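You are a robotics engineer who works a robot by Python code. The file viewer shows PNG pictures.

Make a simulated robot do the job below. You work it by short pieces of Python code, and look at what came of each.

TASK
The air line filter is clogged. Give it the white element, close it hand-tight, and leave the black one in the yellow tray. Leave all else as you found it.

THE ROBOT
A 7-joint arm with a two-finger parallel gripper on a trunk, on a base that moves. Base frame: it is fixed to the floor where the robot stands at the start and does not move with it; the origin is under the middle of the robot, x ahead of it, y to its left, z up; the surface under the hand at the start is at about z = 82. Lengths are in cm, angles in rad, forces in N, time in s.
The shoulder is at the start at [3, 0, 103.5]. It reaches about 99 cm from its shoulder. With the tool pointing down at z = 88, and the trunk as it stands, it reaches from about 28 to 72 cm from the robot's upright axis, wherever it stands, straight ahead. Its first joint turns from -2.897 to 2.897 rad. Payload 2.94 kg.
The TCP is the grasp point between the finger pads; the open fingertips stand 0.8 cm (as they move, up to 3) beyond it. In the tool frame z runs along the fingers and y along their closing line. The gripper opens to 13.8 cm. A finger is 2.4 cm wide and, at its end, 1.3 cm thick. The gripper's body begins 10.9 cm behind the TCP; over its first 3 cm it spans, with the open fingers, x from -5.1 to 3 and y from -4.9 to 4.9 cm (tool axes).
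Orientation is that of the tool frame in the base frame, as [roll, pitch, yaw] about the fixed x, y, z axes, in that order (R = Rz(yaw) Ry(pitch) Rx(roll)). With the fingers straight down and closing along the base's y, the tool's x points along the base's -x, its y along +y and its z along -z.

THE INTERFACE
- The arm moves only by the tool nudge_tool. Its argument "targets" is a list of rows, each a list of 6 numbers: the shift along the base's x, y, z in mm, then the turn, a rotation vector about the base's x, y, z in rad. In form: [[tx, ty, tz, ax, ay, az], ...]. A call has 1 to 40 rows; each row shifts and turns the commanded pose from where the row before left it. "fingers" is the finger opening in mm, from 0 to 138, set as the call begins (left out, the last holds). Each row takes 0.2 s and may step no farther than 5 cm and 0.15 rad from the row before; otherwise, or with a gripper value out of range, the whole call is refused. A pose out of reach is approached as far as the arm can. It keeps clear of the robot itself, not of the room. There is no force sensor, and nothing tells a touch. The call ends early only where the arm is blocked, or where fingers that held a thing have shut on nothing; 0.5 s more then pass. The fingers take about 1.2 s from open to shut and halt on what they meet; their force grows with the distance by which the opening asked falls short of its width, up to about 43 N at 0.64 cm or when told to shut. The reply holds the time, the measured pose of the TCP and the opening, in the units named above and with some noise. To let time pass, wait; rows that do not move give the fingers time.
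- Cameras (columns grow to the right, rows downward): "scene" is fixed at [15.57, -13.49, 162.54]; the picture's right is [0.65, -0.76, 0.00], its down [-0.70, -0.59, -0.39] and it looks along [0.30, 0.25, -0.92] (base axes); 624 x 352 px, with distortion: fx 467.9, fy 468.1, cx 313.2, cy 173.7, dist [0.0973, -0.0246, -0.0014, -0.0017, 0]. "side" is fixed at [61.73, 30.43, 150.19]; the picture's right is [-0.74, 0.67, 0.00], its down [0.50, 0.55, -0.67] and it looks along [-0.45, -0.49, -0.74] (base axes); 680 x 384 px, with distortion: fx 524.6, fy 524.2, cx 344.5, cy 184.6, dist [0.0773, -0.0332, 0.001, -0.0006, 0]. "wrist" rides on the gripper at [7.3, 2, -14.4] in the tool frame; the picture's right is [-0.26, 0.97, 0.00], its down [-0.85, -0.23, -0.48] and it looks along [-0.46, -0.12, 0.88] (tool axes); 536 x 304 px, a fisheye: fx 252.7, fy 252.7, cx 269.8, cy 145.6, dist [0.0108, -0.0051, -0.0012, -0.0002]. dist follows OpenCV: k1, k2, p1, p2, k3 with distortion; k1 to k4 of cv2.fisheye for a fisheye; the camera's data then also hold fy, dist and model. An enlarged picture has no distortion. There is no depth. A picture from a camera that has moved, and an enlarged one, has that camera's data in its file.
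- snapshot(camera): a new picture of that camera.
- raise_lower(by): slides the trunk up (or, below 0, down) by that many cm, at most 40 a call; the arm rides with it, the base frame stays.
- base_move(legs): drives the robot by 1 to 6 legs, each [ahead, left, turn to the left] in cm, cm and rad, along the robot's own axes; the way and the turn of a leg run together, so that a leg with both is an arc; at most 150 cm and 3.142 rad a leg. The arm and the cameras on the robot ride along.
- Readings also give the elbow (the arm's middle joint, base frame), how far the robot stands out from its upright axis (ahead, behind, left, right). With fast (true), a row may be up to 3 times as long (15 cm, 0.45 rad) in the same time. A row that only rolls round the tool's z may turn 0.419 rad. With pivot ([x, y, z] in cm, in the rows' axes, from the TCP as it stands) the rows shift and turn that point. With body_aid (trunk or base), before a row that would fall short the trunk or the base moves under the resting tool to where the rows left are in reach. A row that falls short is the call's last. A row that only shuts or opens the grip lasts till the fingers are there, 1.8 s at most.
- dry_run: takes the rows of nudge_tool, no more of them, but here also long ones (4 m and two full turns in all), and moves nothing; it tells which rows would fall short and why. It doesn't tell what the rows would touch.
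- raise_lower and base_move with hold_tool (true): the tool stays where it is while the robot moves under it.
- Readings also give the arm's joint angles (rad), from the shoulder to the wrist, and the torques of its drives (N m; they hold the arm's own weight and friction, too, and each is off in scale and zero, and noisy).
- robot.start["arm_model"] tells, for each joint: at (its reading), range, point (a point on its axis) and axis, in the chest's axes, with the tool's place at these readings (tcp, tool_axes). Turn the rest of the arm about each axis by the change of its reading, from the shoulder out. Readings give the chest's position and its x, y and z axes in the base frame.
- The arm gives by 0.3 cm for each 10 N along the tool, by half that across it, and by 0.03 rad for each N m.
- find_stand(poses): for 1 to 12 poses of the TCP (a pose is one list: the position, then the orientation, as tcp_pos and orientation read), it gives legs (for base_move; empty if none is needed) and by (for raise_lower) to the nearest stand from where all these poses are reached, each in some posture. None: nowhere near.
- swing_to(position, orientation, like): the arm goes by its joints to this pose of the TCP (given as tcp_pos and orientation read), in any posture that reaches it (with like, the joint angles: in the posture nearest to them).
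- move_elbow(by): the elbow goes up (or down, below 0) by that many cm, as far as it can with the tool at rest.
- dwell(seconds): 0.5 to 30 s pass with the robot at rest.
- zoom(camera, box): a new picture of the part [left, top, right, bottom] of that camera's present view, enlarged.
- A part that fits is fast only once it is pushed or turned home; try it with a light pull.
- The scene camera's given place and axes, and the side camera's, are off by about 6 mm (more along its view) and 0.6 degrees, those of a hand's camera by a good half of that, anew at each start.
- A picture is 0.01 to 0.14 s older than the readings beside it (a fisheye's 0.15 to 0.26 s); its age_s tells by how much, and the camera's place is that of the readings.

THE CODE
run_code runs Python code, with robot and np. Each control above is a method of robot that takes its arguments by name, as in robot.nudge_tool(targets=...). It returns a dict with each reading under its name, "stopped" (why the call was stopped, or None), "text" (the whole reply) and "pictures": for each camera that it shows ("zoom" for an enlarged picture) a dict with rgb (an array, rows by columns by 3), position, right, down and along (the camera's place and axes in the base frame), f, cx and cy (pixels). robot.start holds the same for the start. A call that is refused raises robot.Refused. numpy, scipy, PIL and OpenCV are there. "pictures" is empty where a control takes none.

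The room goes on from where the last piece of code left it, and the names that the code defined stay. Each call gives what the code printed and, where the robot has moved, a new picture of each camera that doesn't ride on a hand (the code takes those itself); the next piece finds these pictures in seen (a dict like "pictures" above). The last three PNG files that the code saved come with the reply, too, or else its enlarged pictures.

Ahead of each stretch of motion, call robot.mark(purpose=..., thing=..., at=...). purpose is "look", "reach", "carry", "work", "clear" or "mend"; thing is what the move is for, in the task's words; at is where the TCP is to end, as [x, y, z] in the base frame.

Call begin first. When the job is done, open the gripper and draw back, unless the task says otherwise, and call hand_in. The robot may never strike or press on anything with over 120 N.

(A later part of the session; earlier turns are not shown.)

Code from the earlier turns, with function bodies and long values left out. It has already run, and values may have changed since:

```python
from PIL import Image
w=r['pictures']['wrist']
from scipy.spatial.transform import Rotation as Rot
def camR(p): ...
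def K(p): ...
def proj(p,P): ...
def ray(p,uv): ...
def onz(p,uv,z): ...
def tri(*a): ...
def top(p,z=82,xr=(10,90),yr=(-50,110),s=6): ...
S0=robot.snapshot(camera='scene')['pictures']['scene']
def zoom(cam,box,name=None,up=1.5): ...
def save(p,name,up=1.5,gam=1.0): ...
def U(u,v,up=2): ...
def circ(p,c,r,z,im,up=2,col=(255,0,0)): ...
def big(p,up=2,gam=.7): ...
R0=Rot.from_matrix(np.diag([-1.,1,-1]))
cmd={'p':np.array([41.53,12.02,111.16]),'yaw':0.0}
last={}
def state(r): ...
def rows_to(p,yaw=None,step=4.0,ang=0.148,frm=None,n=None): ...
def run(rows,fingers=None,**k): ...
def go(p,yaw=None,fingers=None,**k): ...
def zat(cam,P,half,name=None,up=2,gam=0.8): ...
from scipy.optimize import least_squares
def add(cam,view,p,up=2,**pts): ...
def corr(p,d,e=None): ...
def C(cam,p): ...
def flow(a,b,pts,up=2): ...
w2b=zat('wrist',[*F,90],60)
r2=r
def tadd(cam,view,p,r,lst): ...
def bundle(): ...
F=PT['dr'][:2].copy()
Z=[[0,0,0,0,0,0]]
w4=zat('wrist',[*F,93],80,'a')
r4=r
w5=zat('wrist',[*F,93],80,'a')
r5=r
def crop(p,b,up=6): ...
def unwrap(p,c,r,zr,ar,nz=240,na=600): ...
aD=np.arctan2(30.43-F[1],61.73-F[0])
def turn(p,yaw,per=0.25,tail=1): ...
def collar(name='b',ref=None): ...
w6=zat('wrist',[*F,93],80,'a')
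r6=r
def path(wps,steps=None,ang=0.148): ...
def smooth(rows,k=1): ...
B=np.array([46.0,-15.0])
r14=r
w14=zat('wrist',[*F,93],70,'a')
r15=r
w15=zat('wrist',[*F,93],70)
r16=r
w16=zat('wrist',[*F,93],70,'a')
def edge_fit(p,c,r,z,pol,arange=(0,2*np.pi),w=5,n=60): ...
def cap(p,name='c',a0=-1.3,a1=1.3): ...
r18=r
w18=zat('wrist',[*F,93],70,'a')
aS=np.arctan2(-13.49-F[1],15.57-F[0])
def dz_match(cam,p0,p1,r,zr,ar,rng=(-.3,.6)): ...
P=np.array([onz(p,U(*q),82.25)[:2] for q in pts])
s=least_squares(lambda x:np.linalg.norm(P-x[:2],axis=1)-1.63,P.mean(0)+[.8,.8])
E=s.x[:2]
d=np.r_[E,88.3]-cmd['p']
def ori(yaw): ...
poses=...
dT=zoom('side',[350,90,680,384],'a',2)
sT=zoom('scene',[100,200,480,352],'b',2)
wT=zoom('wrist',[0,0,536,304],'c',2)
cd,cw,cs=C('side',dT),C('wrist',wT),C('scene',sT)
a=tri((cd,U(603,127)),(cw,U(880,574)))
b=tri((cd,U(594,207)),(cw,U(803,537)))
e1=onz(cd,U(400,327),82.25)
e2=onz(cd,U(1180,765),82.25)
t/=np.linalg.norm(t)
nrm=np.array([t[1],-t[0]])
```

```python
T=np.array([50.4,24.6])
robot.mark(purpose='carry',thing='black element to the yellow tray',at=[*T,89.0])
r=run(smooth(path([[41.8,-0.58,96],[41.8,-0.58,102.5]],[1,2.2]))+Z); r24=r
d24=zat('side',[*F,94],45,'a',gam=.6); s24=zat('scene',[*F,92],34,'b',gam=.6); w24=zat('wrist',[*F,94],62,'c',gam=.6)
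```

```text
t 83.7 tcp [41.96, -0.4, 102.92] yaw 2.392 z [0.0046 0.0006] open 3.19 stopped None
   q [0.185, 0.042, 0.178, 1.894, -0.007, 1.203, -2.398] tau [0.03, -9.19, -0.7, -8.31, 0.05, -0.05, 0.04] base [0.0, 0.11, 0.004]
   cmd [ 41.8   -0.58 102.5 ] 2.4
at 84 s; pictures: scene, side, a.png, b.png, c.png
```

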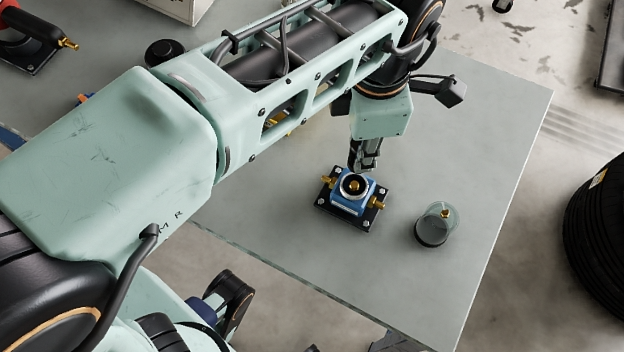

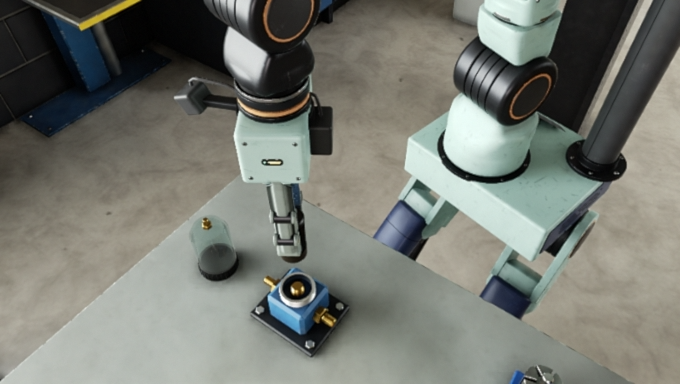

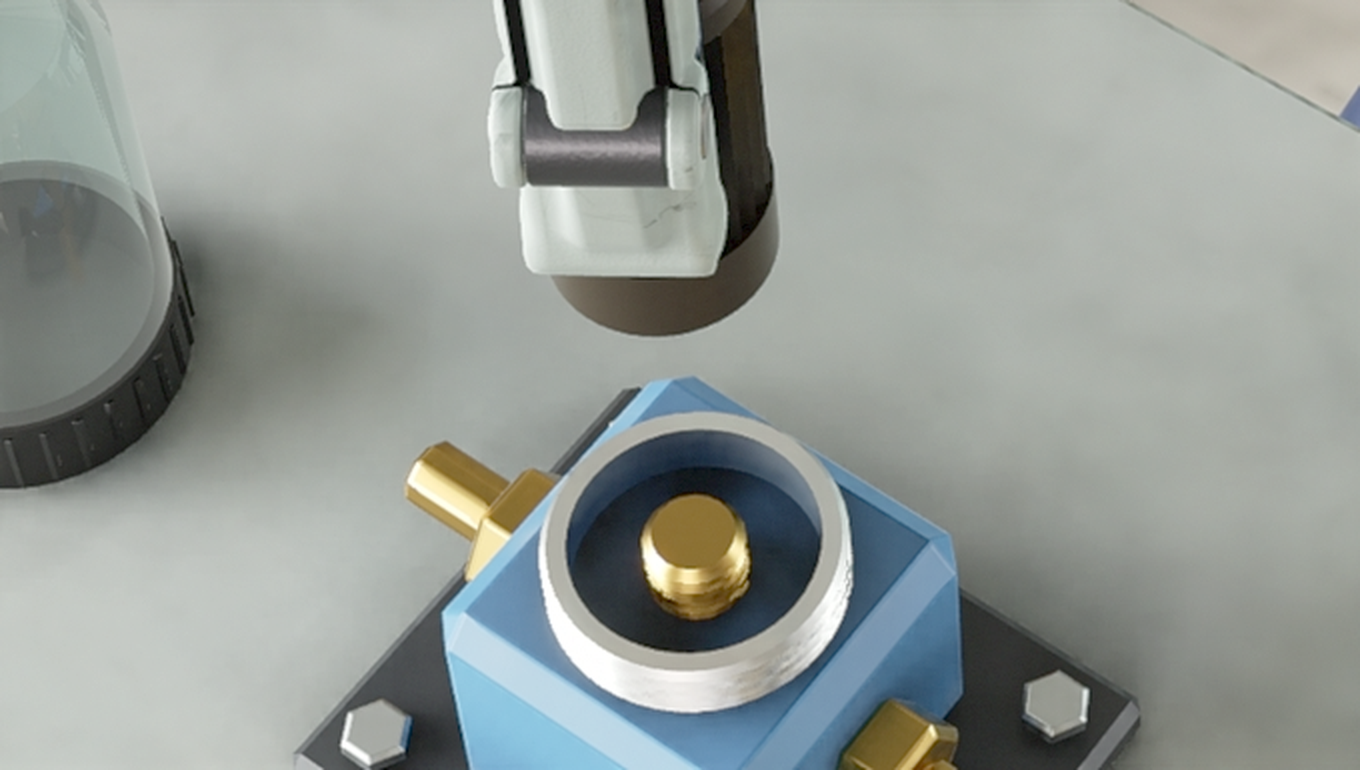

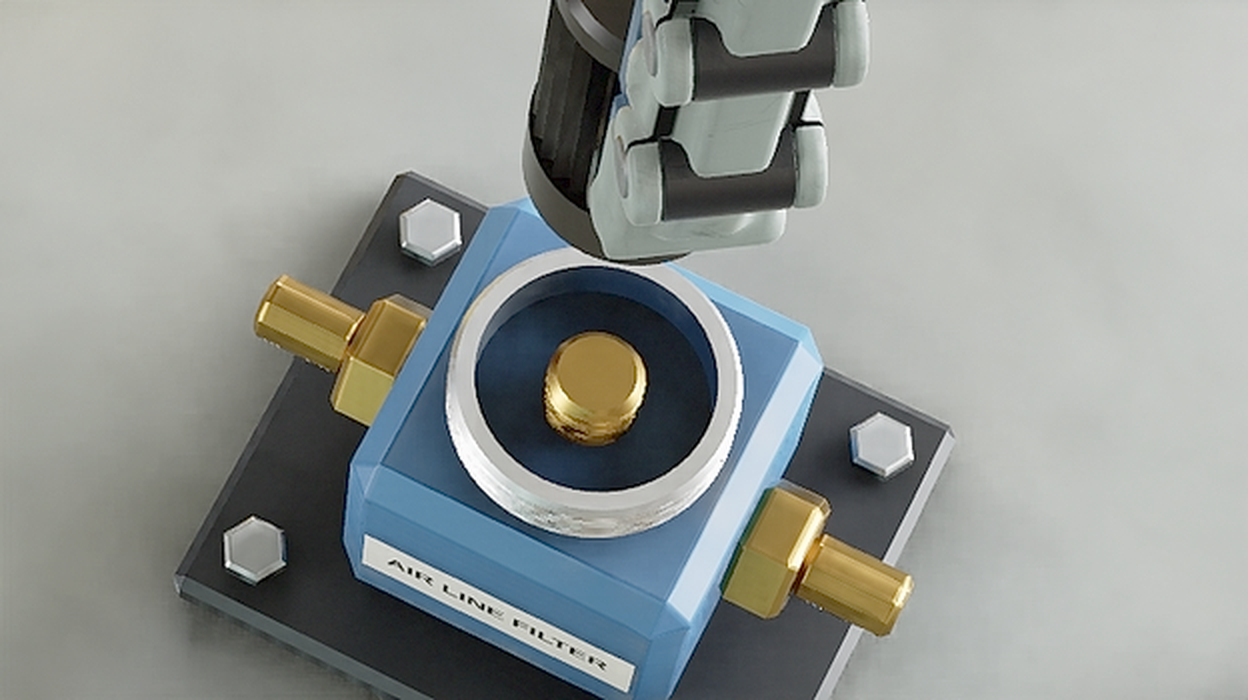

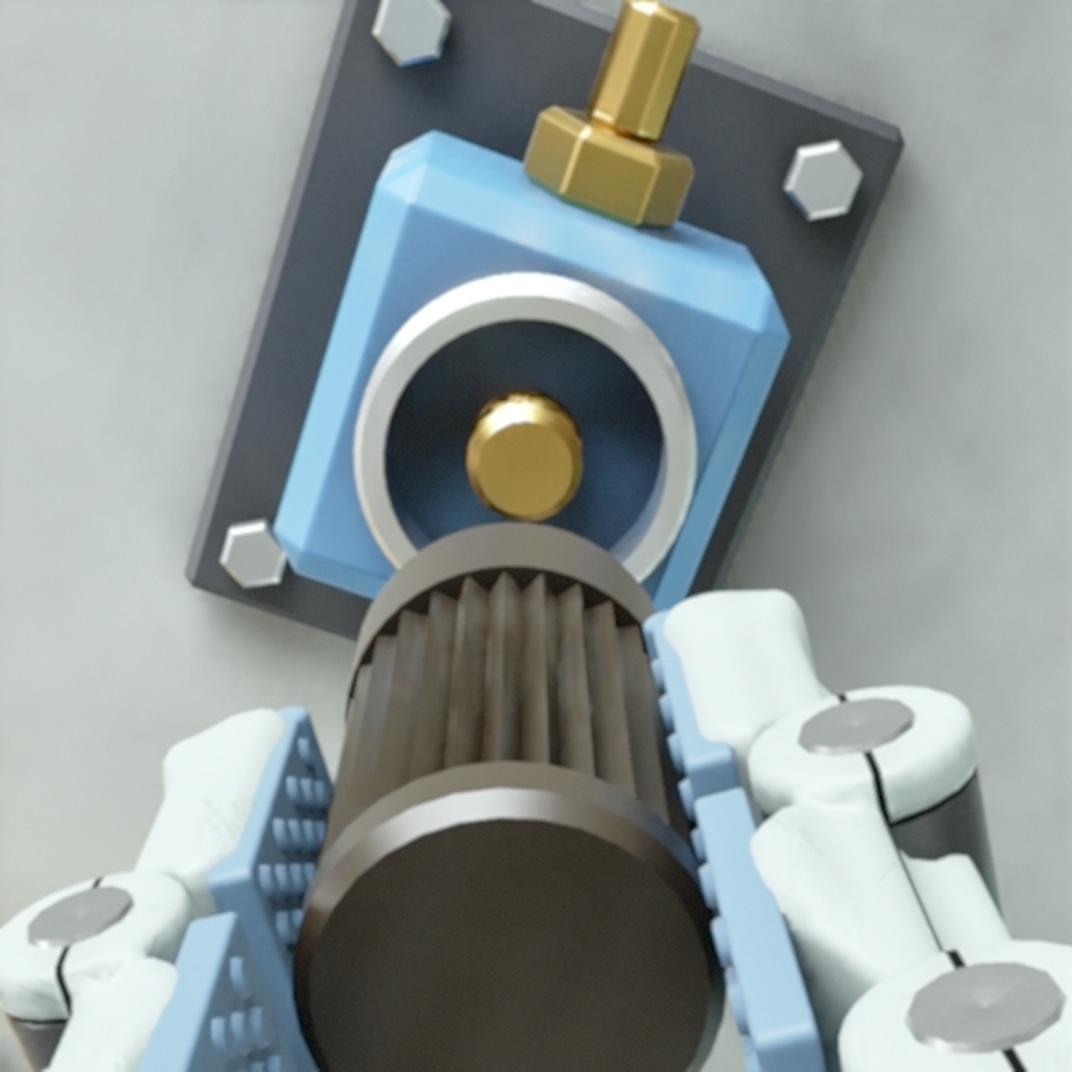

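```python
print('stud',tri((C('side',d24),U(695,532)),(C('scene',s24),U(598,371)),(C('wrist',w24),U(525,467))))
r=robot.base_move(legs=[[6.05,12.76,0.2]]); state(r); print(r['text']); r25=r
```

```text
stud (array([41.87453795, -0.54032823, 89.23415326]), [0.03, 0.06, 0.06])
t 85.6 tcp [45.81, 21.0, 102.82] yaw 2.593 z [-0.0022 -0.0017] open 3.19 stopped None
   q [0.183, 0.049, 0.178, 1.888, -0.01, 1.208, -2.395] tau [-0.27, -9.42, -0.48, -8.52, -0.01, 0.04, 0.03] base [4.43, 13.2, 0.202]
clock: 85.6
tcp_pos: [45.81, 21.0, 102.82]
orientation: [3.139, 0.001, -0.549]
opening: 3.19
joint angles: [0.183, 0.049, 0.178, 1.888, -0.01, 1.208, -2.395]
joint torques: [-0.27, -9.42, -0.48, -8.52, -0.01, 0.04, 0.03]
elbow: [12.32, 14.39, 139.1]
trunk travel left (down, up): [-25.5, 19.9]
robot x, y, heading: [4.43, 13.2, 0.202]
stands out: [47.9, 28.3, 28.3, 28.3]
chest position: [4.59, 13.12, 103.53]
chest axes: [[0.9801, 0.1984, -0.0001], [-0.1984, 0.9801, -0.0002], [0.0, 0.0002, 1.0]]
at 86 s; pictures: scene, side
```

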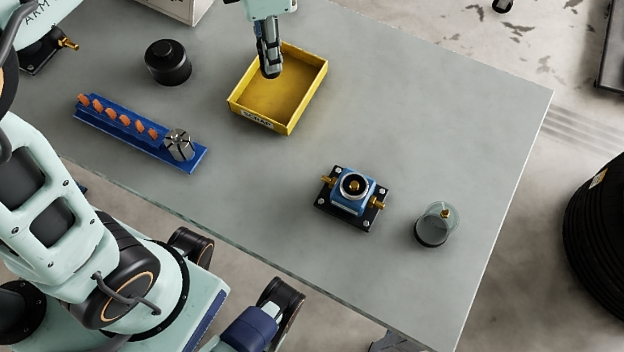

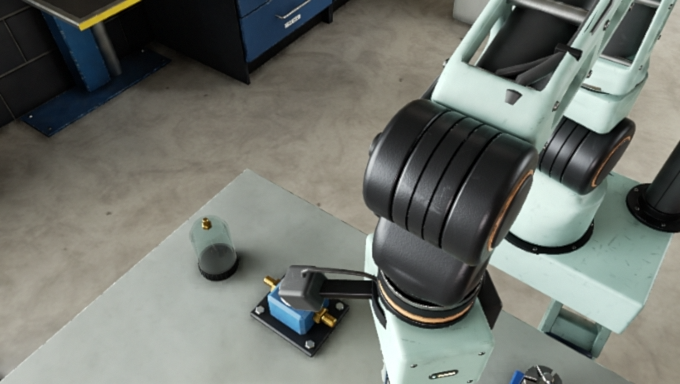

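```python
cmd['p']=np.array([45.8,21.0,102.65]); cmd['yaw']=2.598
d=np.r_[E,95]-cmd['p']
print(robot.dry_run(targets=[[*(d*10),0,0,-0.15],[0,0,-72,0,0,0]])['text'])
r=run(smooth(path([[49.8,24.1,97,2.55],[*T,92.5,2.5],[*T,89.2,2.5]],[3,2.4,1.8]))+Z); r26=r
w26=zat('wrist',[*T,86],100,'a'); s26=zat('scene',[*T,86],45,'b')
```

```text
every row is in reach
t 87.7 tcp [50.63, 24.78, 89.21] yaw 2.497 z [-0.0032 -0.0059] open 3.19 stopped None
   q [0.11, 0.347, 0.188, 1.92, -0.086, 0.885, -2.175] tau [0.26, -13.56, -0.17, -6.66, 0.04, -0.11, -0.03] base [4.44, 13.23, 0.204]
   cmd [50.4 24.6 89.2] 2.5
at 88 s; pictures: scene, side, a.png, b.png
```

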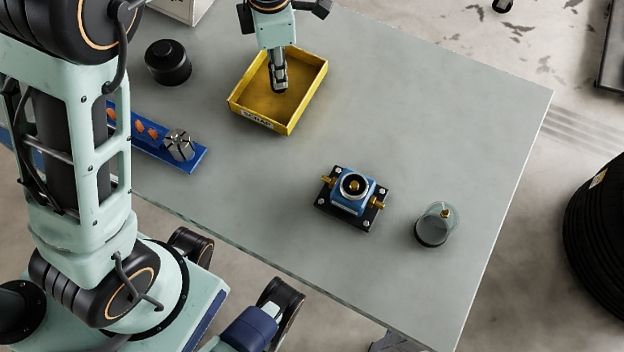

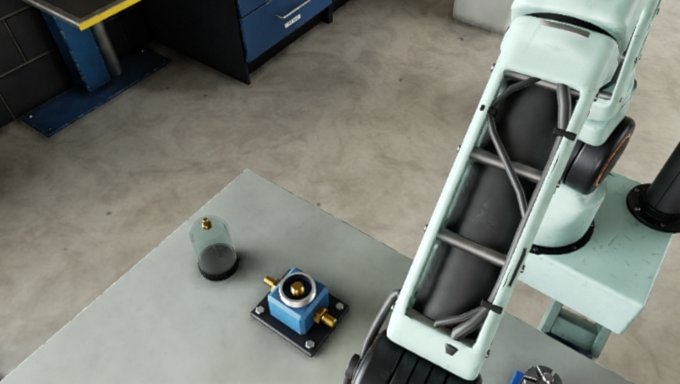

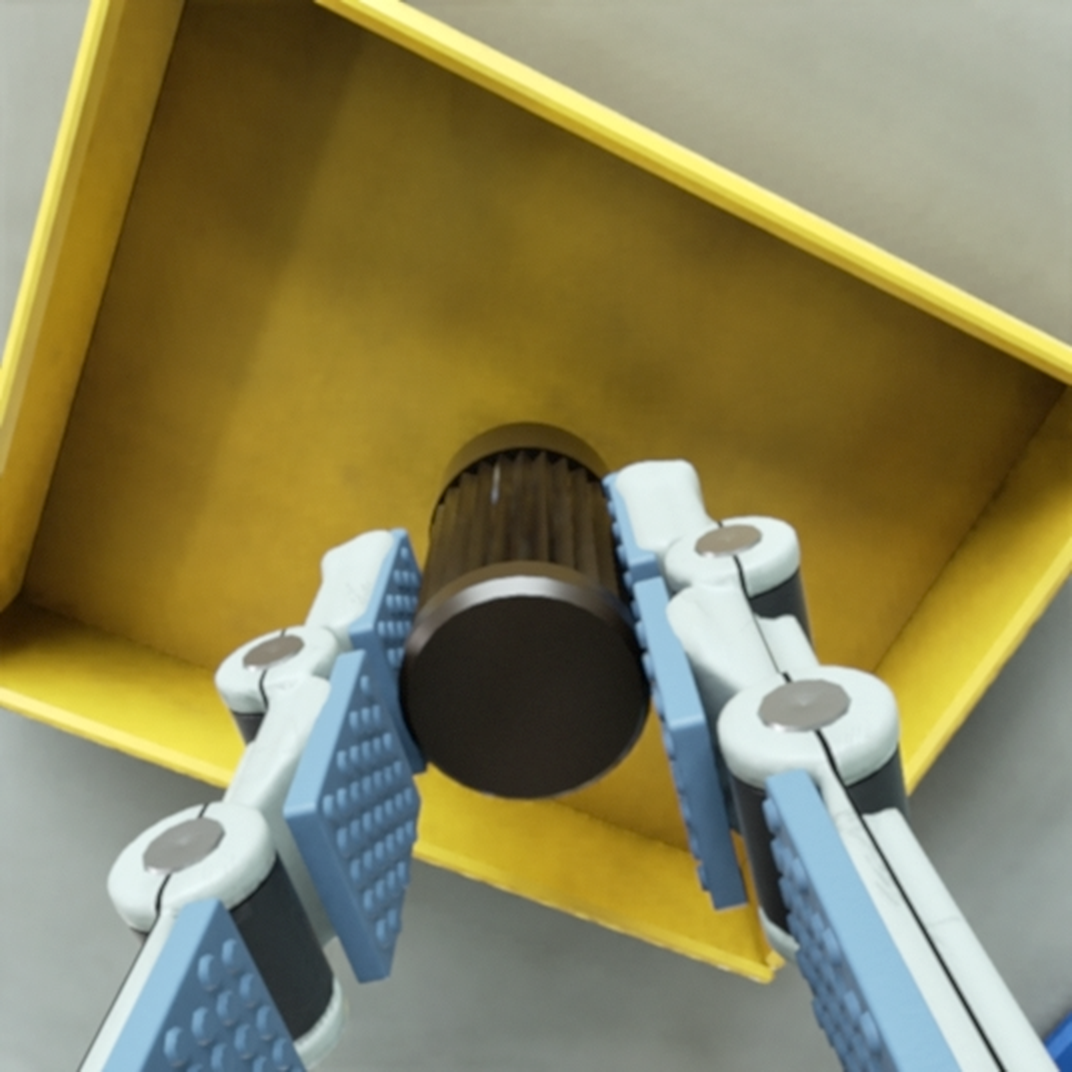

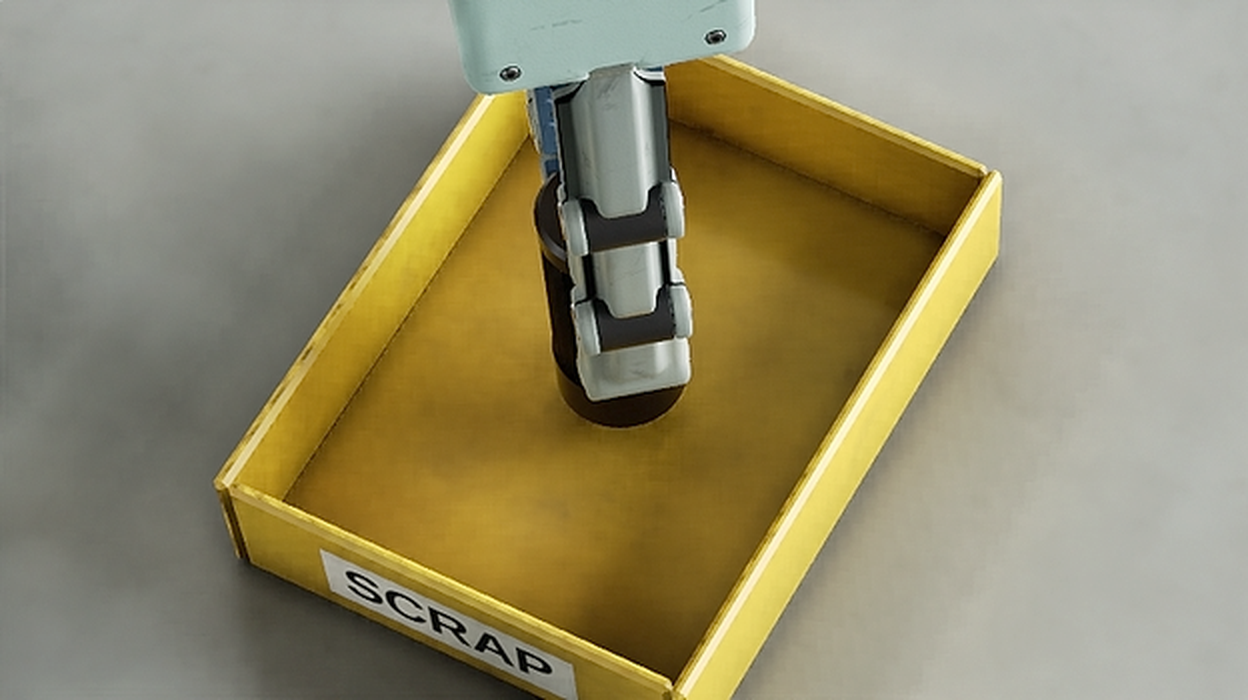

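```python
r=run([[0,0,-6,0,0,0],[0,0,-4,0,0,0],[0,0,-3,0,0,0]]+Z); r27=r
s27=zat('scene',[*T,86],30,'b')
```

```text
t 88.6 tcp [50.4, 24.58, 88.27] yaw 2.497 z [-0.0012 -0.0049] open 3.19 stopped None
   q [0.108, 0.365, 0.187, 1.936, -0.093, 0.85, -2.168] tau [-0.16, -10.58, 0.42, -5.0, 0.45, -0.06, -0.04] base [4.44, 13.23, 0.204]
   cmd [50.4 24.6 87.9] 2.5
at 89 s; pictures: scene, side, b.png
```

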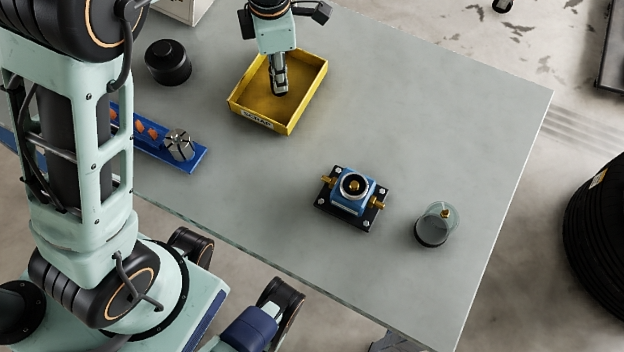

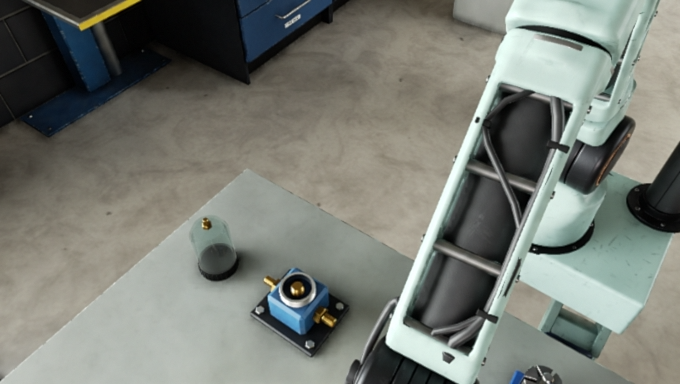

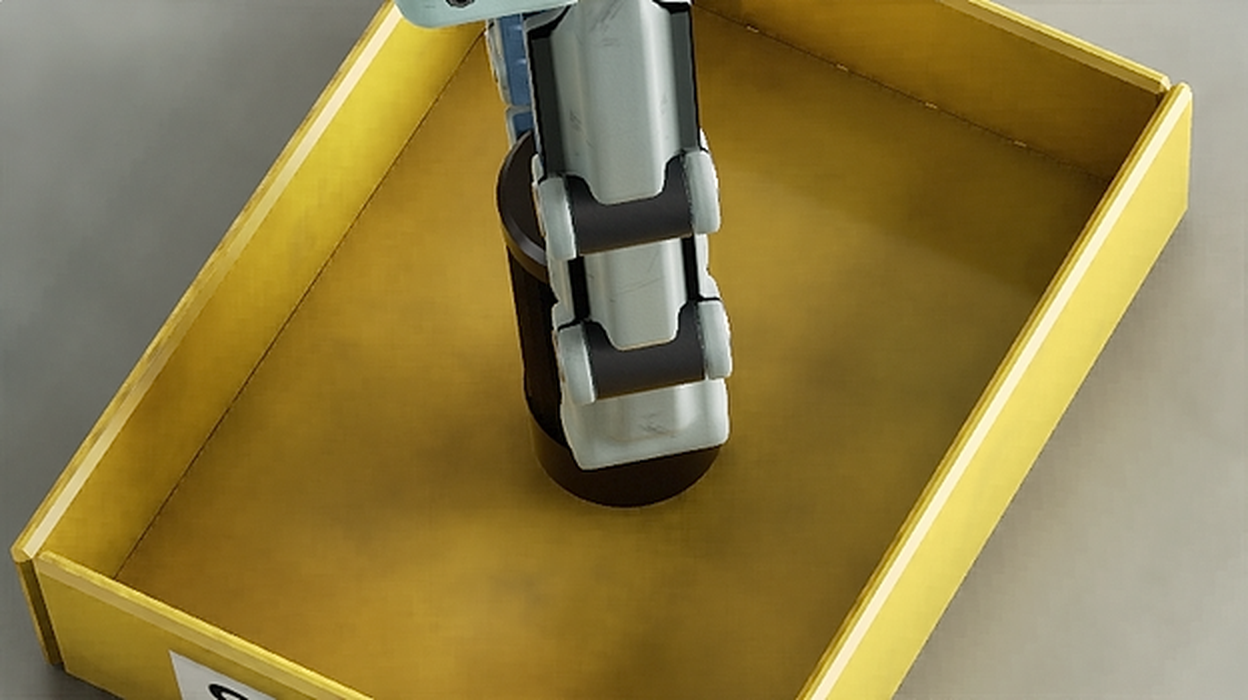

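```python
robot.mark(purpose='clear',thing='black element',at=[*T,94.5])
r=run([[0,0,2,0,0,0]]+Z,fingers=60)
robot.mark(purpose='reach',thing='white element',at=[*E,87.7])
r=run(smooth(path([[*T,94.6],[59,30.8,95.6,2.45],[*E,93.6,2.4]],[2.2,3.6,3.6]))+Z*2); r28=r
w28=zat('wrist',[*E,88],62,'a'); s28=zoom('scene',[240,0,340,30],'b',2)
```

```text
t 89.3 tcp [50.34, 24.6, 88.21] yaw 2.497 z [-0.0012 -0.0049] open 5.94 stopped None
   q [0.106, 0.363, 0.187, 1.939, -0.093, 0.846, -2.166] tau [0.3, -13.71, 0.01, -7.09, 0.13, 0.0, -0.04] base [4.44, 13.24, 0.204]
   cmd [50.4 24.6 88.1] 2.5
t 92.0 tcp [67.62, 37.24, 93.84] yaw 2.393 z [-0.0033  0.0009] open 5.94 stopped None
   q [-0.087, 0.866, 0.19, 0.908, -0.145, 1.382, -1.953] tau [0.58, -21.87, 0.4, -7.97, 0.09, -0.11, -0.01] base [4.44, 13.23, 0.204]
   cmd [67.54 37.11 93.6 ] 2.4
at 92 s; pictures: scene, side, a.png, b.png
```

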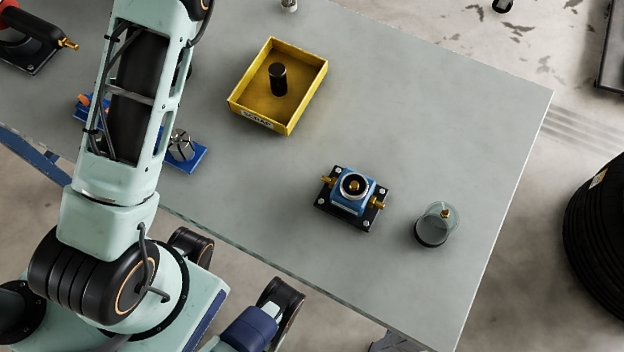

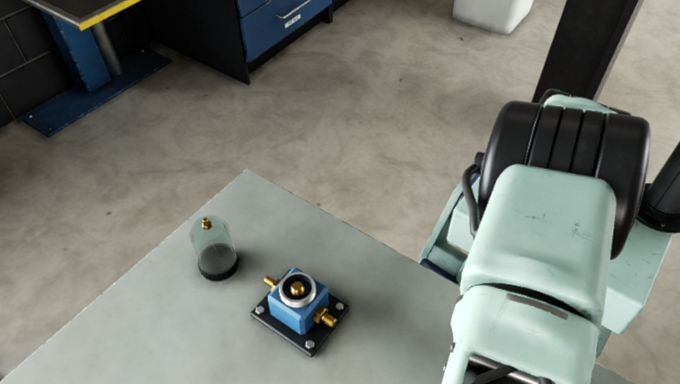

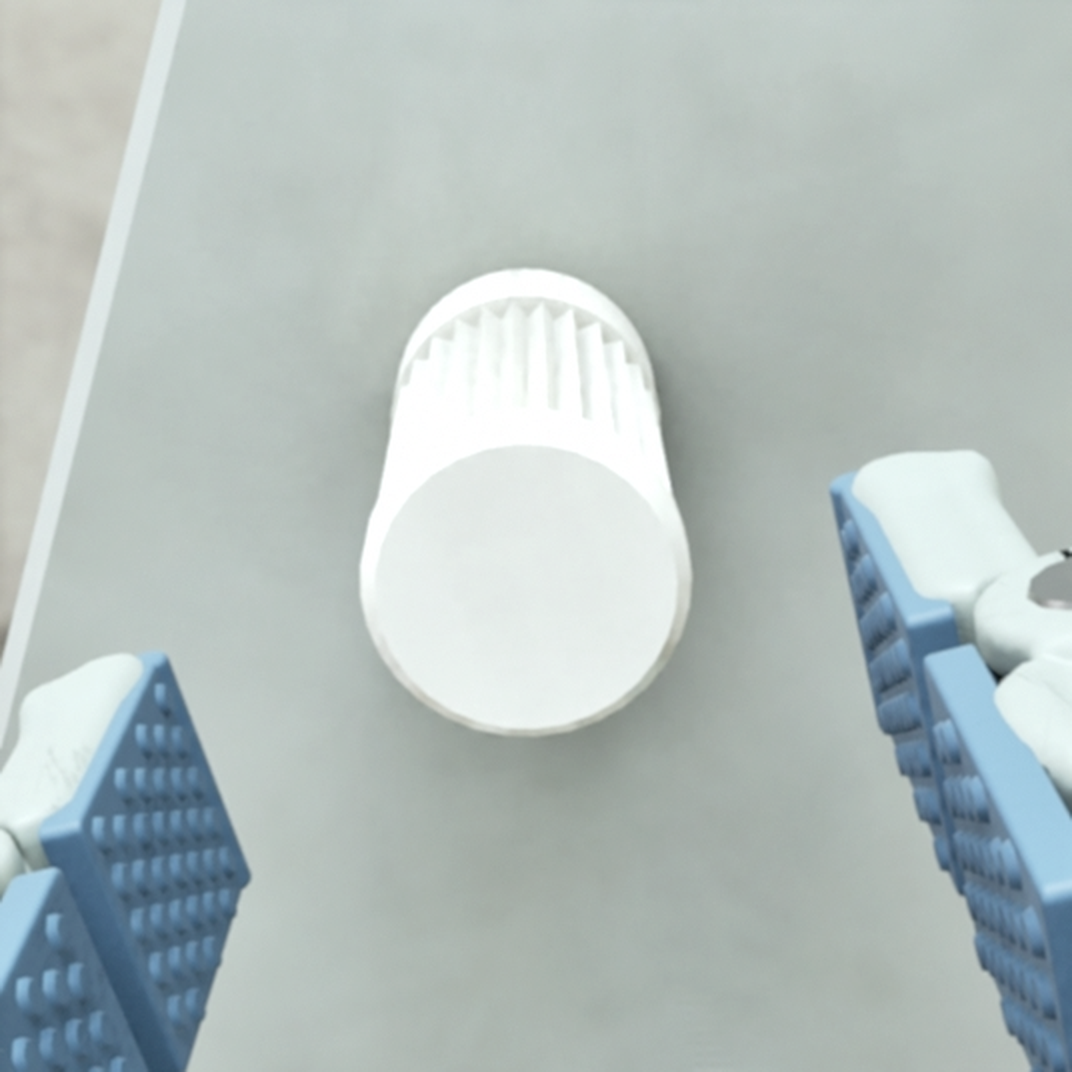

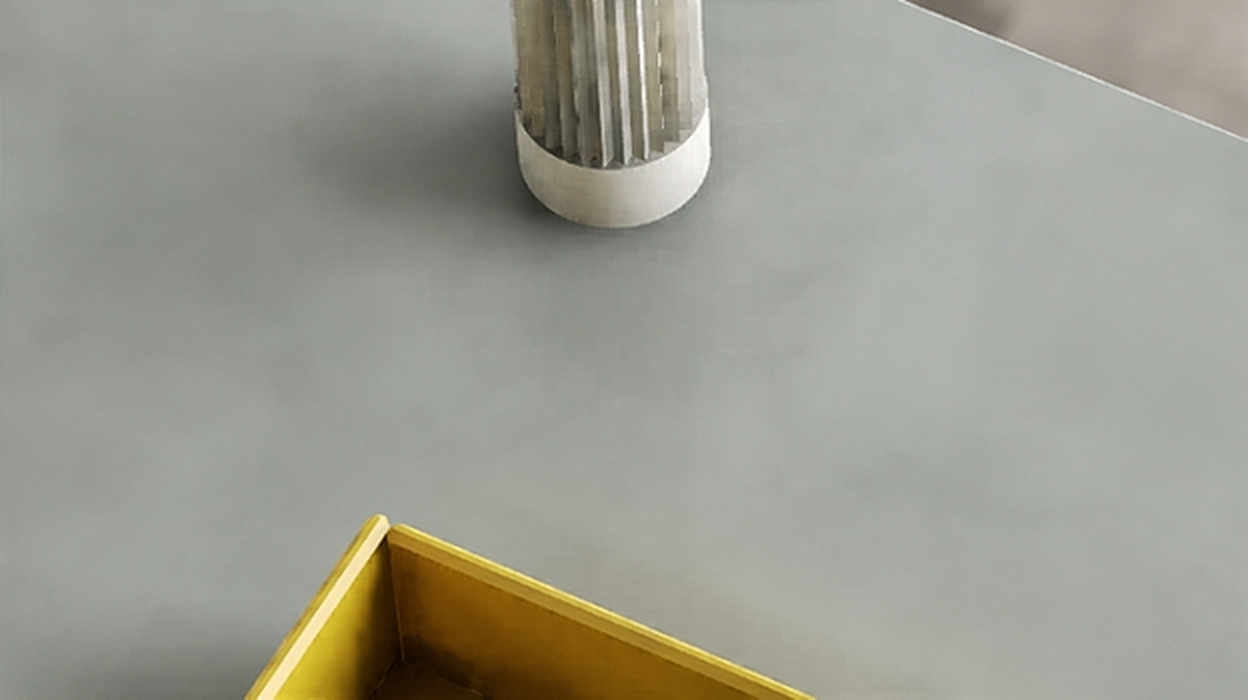

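```python
L=[]
for rr,ww in ((r2,w2b),(r4,w4),(r5,w5),(r6,w6),(r14,w14),(r15,w15),(r16,w16),(r18,w18),(r24,w24),(r26,w26),(r28,w28)):
    R=Rot.from_euler('xyz',rr['orientation']).as_matrix(); L.append(((ww['position']-rr['tcp_pos'])@R, camR(ww)@R)); print(np.round(L[-1][0],2),np.round(L[-1][1][2],4))
tp=np.mean([l[0] for l in L],0); tR=Rot.from_matrix([l[1] for l in L]).mean().as_matrix(); print(tp,tR)
def toolcam(p):
    q=dict(p); q['position']=tp; q['right'],q['down'],q['along']=tR; return C('wrist',q)
def fit_circle(p,c,r,z,pol,arange=(0,2*np.pi),free='xyz',w=6,it=3):
    x=np.array([c[0],c[1],z,r],float); idx=['xyzr'.index(k) for k in free]
    for _ in range(it):
        uv,wt=edge_fit(p,x[:2],x[3],x[2],pol,arange,w); D=np.array([ray(p,q) for q in uv])
        def f(v):
            y=x.copy(); y[idx]=v; P=p['position']+D*((y[2]-p['position'][2])/D[:,2])[:,None]
            return np.linalg.norm(P[:,:2]-y[:2],axis=1)-y[3]
        s=least_squares(f,x[idx],loss='soft_l1',f_scale=.01); x[idx]=s.x; w=max(2,w//2)
    return np.round(x,3),round(float(np.median(abs(s.fun))),3)
p=toolcam(w28); c=onz(p,U(526,585),4.7); print(c)
print('white',fit_circle(p,c,1.48,4.7,1,(-1.9,1.9),'xyz'))
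pts=[(526,445),(376,585),(677,585),(526,728),(420,484),(632,484)]
D=np.array([ray(p,U(*q)) for q in pts])
s=least_squares(lambda y:np.linalg.norm((p['position']+D*((y[2]-p['position'][2])/D[:,2])[:,None])[:,:2]-y[:2],axis=1)-1.48,[0,0,4.7]); print(s.x,s.fun)
for ww,uv in ((w14,(533,603)),(w16,(530,620)),(w18,(525,636))):
    p=toolcam(ww); c=onz(p,U(*uv),-1.45); print('black',np.round(c,2),fit_circle(p,c,1.48,-1.45,1,(-1.9,1.9),'xyr'))
print(onz(C('wrist',w28),U(526,585),89.05))
```

```text
[  7.23   1.83 -14.3 ] [-0.4592 -0.1245  0.8795]
[  7.27   2.04 -14.42] [-0.458 -0.125  0.88 ]
[  6.98   1.97 -14.31] [-0.4593 -0.1247  0.8795]
[  7.21   2.09 -14.37] [-0.4584 -0.1247  0.8799]
[  7.26   2.03 -14.3 ] [-0.4587 -0.1246  0.8798]
[  7.26   1.97 -14.26] [-0.4587 -0.1241  0.8799]
[  7.34   1.94 -14.42] [-0.4595 -0.1225  0.8796]
[  7.27   1.96 -14.22] [-0.4597 -0.1243  0.8792]
[  7.32   1.94 -14.28] [-0.4596 -0.1246  0.8794]
[  7.29   2.21 -14.52] [-0.4591 -0.1266  0.8793]
[  7.21   2.06 -14.31] [-0.4568 -0.1227  0.8811]
[  7.24067693   2.00450576 -14.33719131] [[-2.61989458e-01  9.65070715e-01 -1.96416296e-04]
 [-8.49027057e-01 -2.30583632e-01 -4.75378003e-01]
 [-4.58818680e-01 -1.24377263e-01  8.79781630e-01]]
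[0.08007934 0.14823541 4.7       ]
white (array([0.018, 0.112, 4.817, 1.48 ]), 0.014)
[0.16200334 0.17731572 4.30922711] [-0.00972161 -0.00321844 -0.00201889  0.00051511  0.00802188  0.00627803]
black [ 0.06  0.03 -1.45] (array([-0.048,  0.026, -1.45 ,  1.516]), 0.012)
black [ 0.02  0.13 -1.45] (array([-0.141,  0.117, -1.45 ,  1.597]), 0.01)
black [ 0.02  0.15 -1.45] (array([-0.092,  0.172, -1.45 ,  1.528]), 0.021)
[67.50859566 37.02091695 89.05      ]
at 92 s; pictures: none, as the robot has not moved
```

```python
r=run(smooth(path([[*E,87.6]],[2]))+Z); r29=r
w29=zat('wrist',[*E,87.4],70,'a')
def top_fit(w,pts,r=1.48):
    p=toolcam(w); D=np.array([ray(p,U(*q)) for q in pts])
    s=least_squares(lambda y:np.linalg.norm((p['position']+D*((y[2]-p['position'][2])/D[:,2])[:,None])[:,:2]-y[:2],axis=1)-r,[0,0,0]); return np.round(s.x,3),np.round(s.fun,3)
```

```text
t 93.2 tcp [67.61, 37.24, 87.86] yaw 2.393 z [-0.0033  0.0009] open 5.94 stopped None
   q [-0.084, 0.909, 0.188, 0.997, -0.155, 1.25, -1.943] tau [0.05, -21.88, 0.53, -7.71, 0.11, -0.13, 0.02] base [4.44, 13.23, 0.204]
   cmd [67.54 37.11 87.6 ] 2.4
at 93 s; pictures: scene, side, a.png
```

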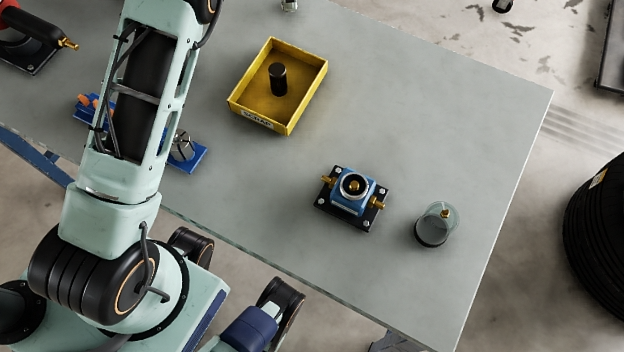

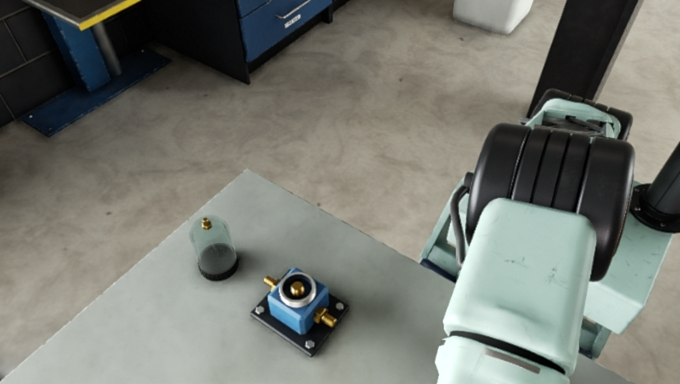

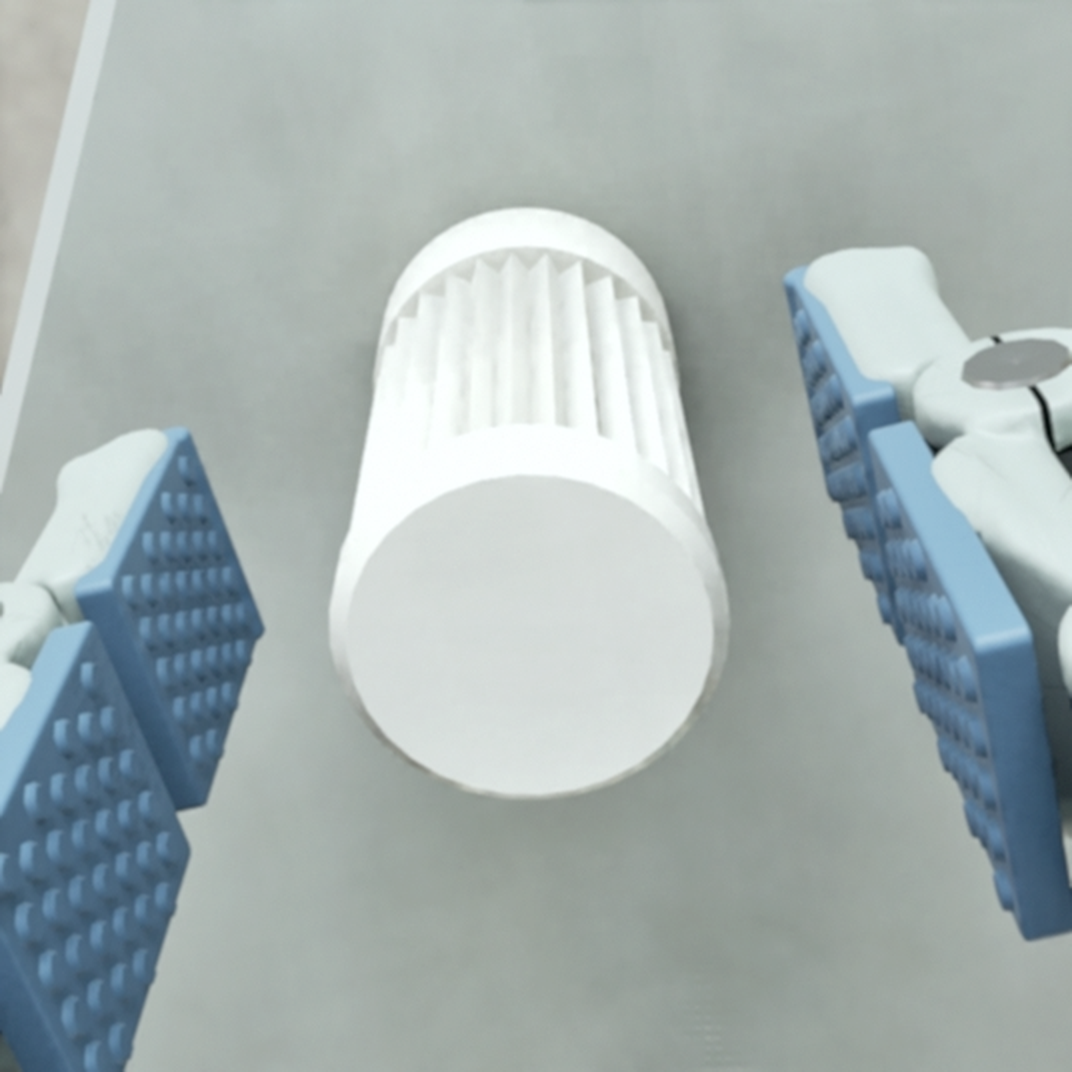

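```python
print(top_fit(w29,[(530,475),(348,630),(712,630),(530,793)]))
r=run(Z,fingers=0); r30=r
w30=zat('wrist',[*E,87.4],70)
assert 3.0<r['opening']<3.5
robot.mark(purpose='carry',thing='white element onto the filter stud',at=[41.87,-0.55,93.9])
r=run(smooth(path([[*E,89.6],[66.5,35.8,94.5],[57,21.5,99],[44,2.6,99],[41.8,-0.62,96.2]],[1,2.7,4.5,4.7,1.7]))+Z*2); r31=r
w31=zat('wrist',[*F,93],70,'a'); d31=zat('side',[*F,92],40,'b'); s31=zat('scene',[*F,92],30,'c')
```

```text
(array([ 0.046,  0.339, -1.55 ]), array([ 0.001, -0.001, -0.001,  0.001]))
t 94.2 tcp [67.61, 37.25, 87.86] yaw 2.393 z [-0.0033  0.0009] open 3.23 stopped None
   q [-0.084, 0.909, 0.188, 0.998, -0.155, 1.25, -1.943] tau [0.16, -21.83, 0.26, -7.97, 0.09, -0.05, 0.02] base [4.44, 13.23, 0.204]
   cmd [67.54 37.11 87.6 ] 2.4
t 98.1 tcp [41.66, -0.61, 96.36] yaw 2.393 z [-0.0033  0.0009] open 3.23 stopped None
   q [0.562, 0.063, -0.037, 2.068, 0.002, 1.014, -2.793] tau [-0.31, -9.76, -0.5, -7.94, -0.02, -0.01, 0.03] base [4.44, 13.24, 0.204]
   cmd [41.8  -0.62 96.2 ] 2.4
at 98 s; pictures: scene, side, a.png, b.png, c.png
```

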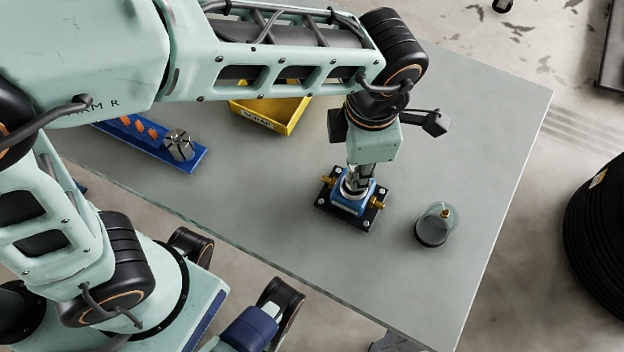

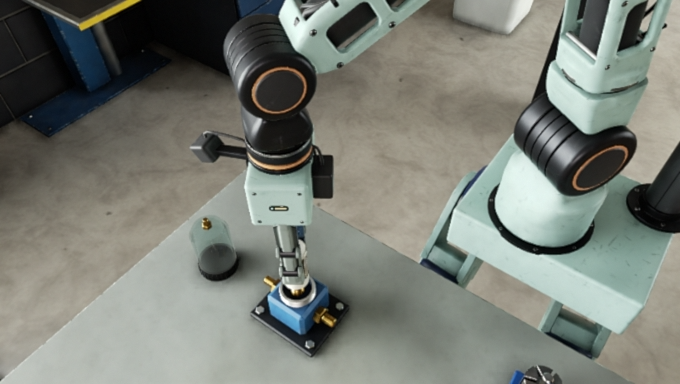

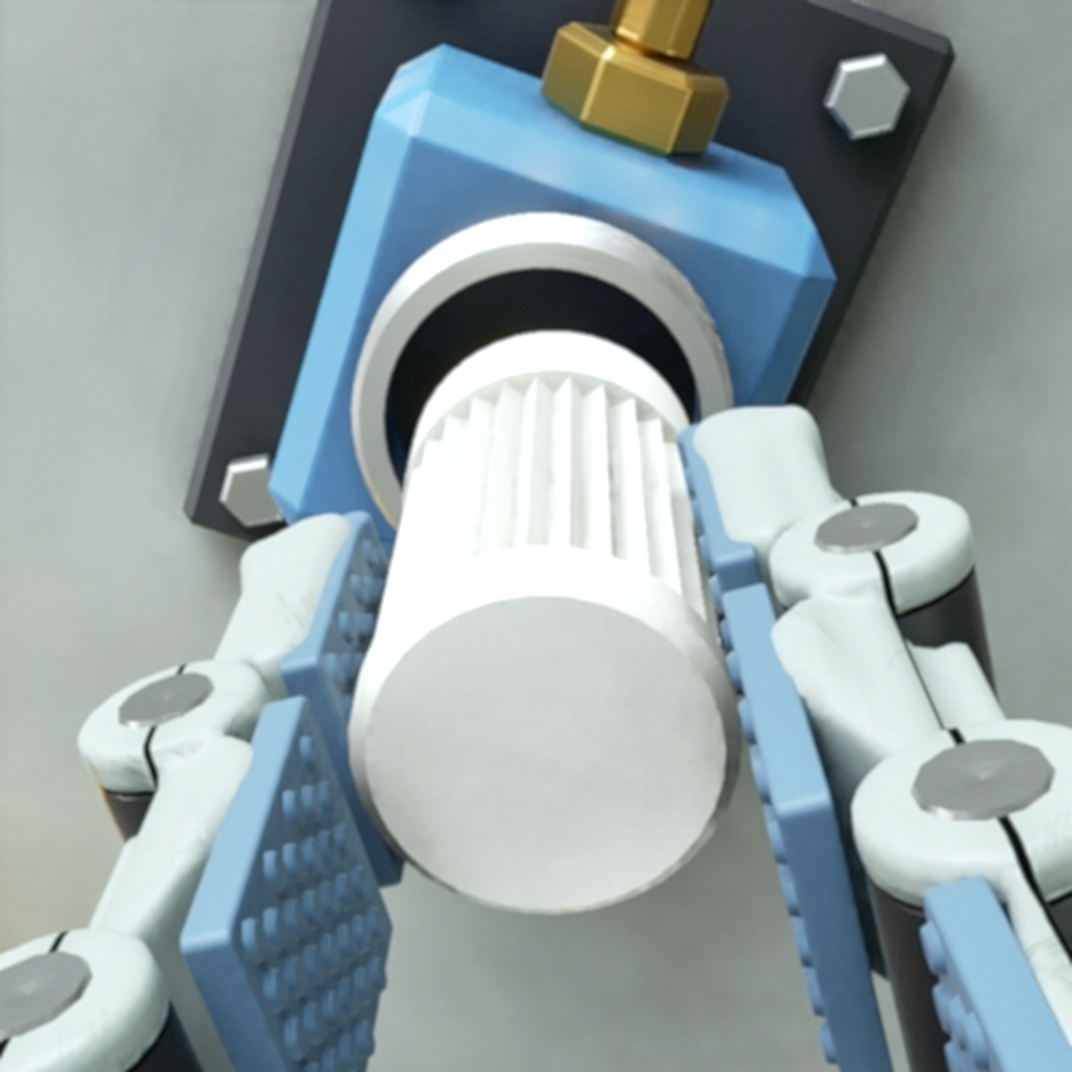

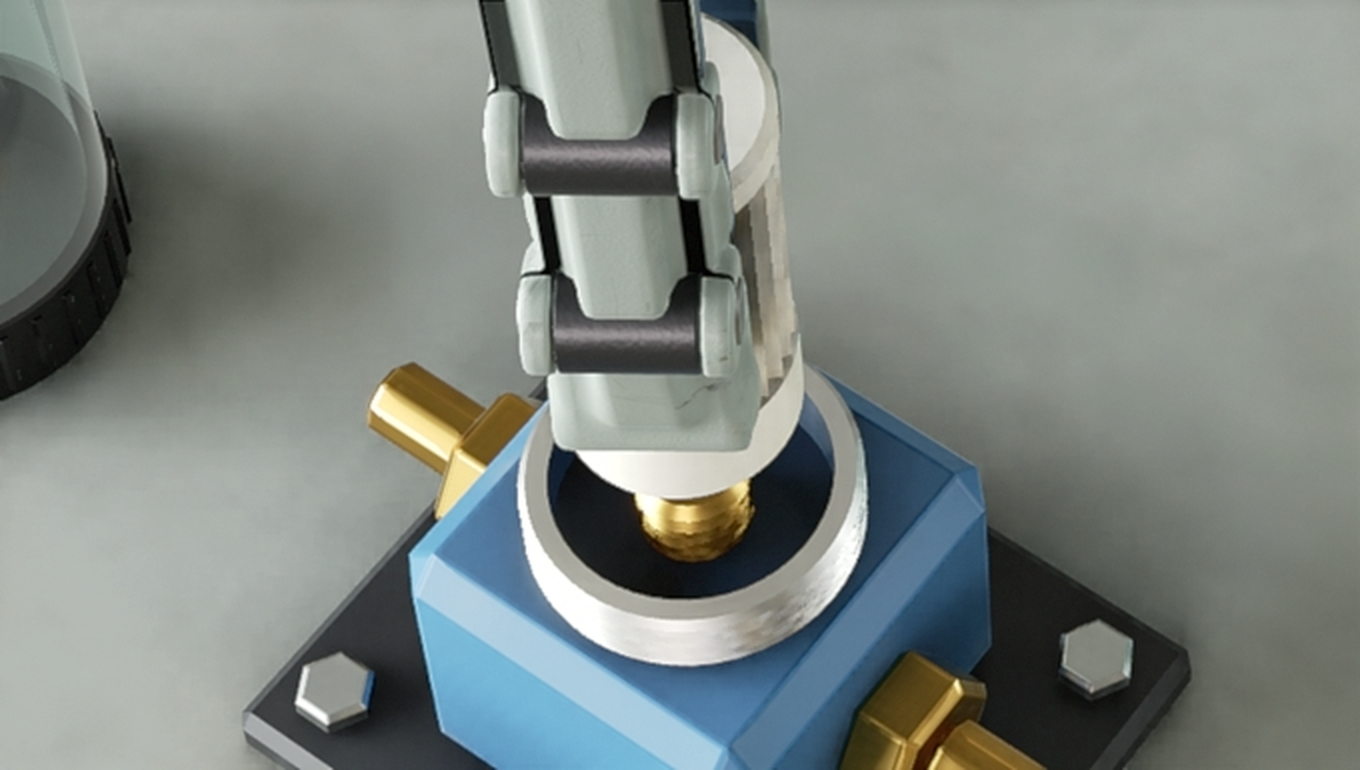

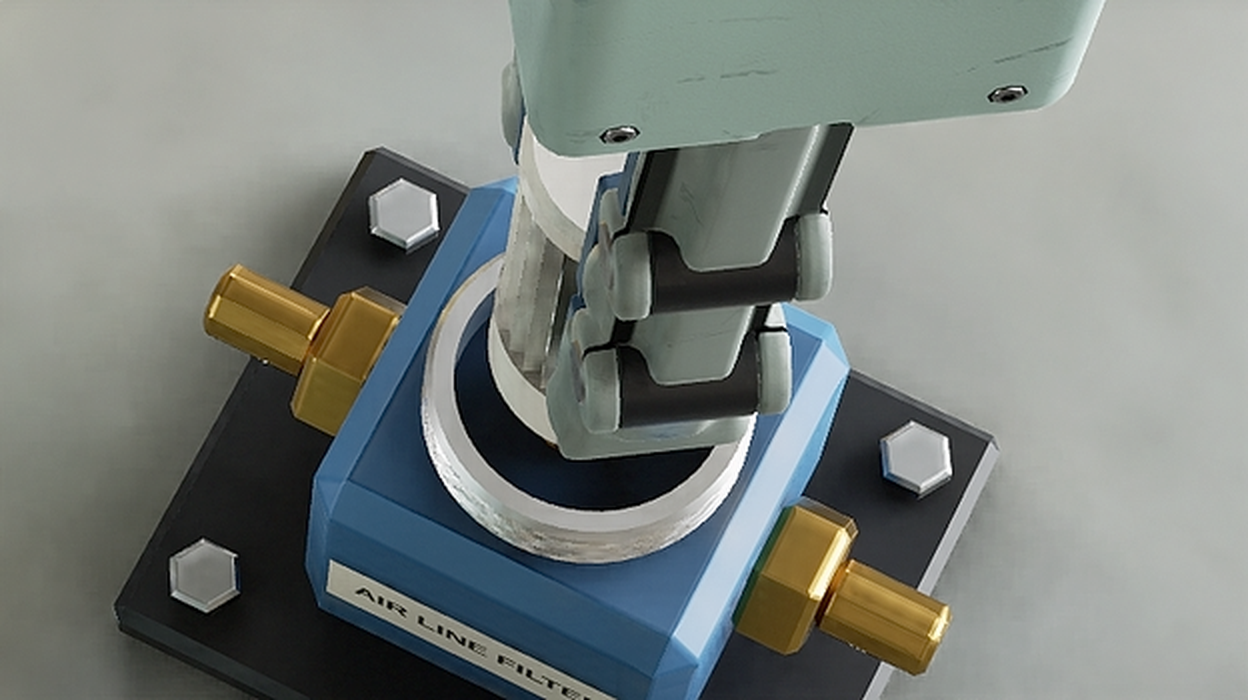

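```python
def multi_fit(items,x0,free='xyz',w=6,it=3):
    x=np.array(x0,float); idx=['xyzr'.index(k) for k in free]
    for _ in range(it):
        S=[]
        for p,pol,ar in items:
            uv,wt=edge_fit(p,x[:2],x[3],x[2],pol,ar,w,40); S.append((p['position'],np.array([ray(p,q) for q in uv])))
        def f(v):
            y=x.copy(); y[idx]=v
            return np.concatenate([np.linalg.norm((o+D*((y[2]-o[2])/D[:,2])[:,None])[:,:2]-y[:2],axis=1)-y[3] for o,D in S])
        s=least_squares(f,x[idx],loss='soft_l1',f_scale=.01); x[idx]=s.x; w=max(2,w//2)
    return np.round(x,3),round(float(np.median(abs(s.fun))),3)
ring,e=multi_fit([(C('side',d24),1,(0,6.28)),(C('scene',s24),1,(0,6.28))],[*F,89.0,1.95],'xyzr'); print('ring',ring,e)
eb,e=multi_fit([(C('side',d31),-1,(aD-.9,aD+1.2)),(C('scene',s31),-1,(aS-1.3,aS-.3))],[*F,90.9,1.63],'xyz',w=9); print('elem bottom',eb,e)
p=toolcam(w31)
rt,e=multi_fit([(p,1,(-1.9,1.1))],[0,0,7.2,ring[3]],'xyz',w=9); print('ring in tool',rt,e)
print('top',top_fit(w31,[(546,596),(367,750),(725,750),(546,908)]))
for z in (5.3,5.45,5.6): print('bottom in tool',multi_fit([(p,-1,(-1.0,1.3))],[0,0.15,z,1.63],'xy',w=9))
print('bottom in tool',multi_fit([(p,-1,(-.8,1.4))],[0,0.15,5.4,1.63],'xyz',w=9))
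p18=toolcam(w18); print('ring in tool (black, engaged)',multi_fit([(p18,1,(-1.0,1.0))],[0,0.1,4.3,ring[3]],'xy',w=9))
for n,q,c,z,rr in (('a',p,rt[:2],rt[2],rt[3]),('b',C('side',d31),eb[:2],eb[2],1.63),('c',C('scene',s31),eb[:2],eb[2],1.63)):
    im=big(q,2,1); circ(q,c,rr,z,im)
    if n=='a': circ(q,c,1.63,5.4,im,col=(0,0,255))
    Image.fromarray(im).save(n+'.png')
```

```text
ring [41.894 -0.589 88.944  1.993] 0.005
elem bottom [41.769 -0.722 90.661  1.63 ] 0.007
ring in tool [ 1.000e-03 -9.000e-03  7.239e+00  1.993e+00] 0.006
top (array([ 0.076,  0.142, -1.51 ]), array([-0.001,  0.001,  0.001, -0.001]))
bottom in tool (array([0.113, 0.175, 5.3  , 1.63 ]), 0.007)
bottom in tool (array([0.075, 0.16 , 5.45 , 1.63 ]), 0.01)
bottom in tool (array([0.039, 0.147, 5.6  , 1.63 ]), 0.01)
bottom in tool (array([0.21 , 0.208, 4.922, 1.63 ]), 0.004)
ring in tool (black, engaged) (array([-0.02 ,  0.135,  4.3  ,  1.993]), 0.005)
at 98 s; pictures: a.png, b.png, c.png
```

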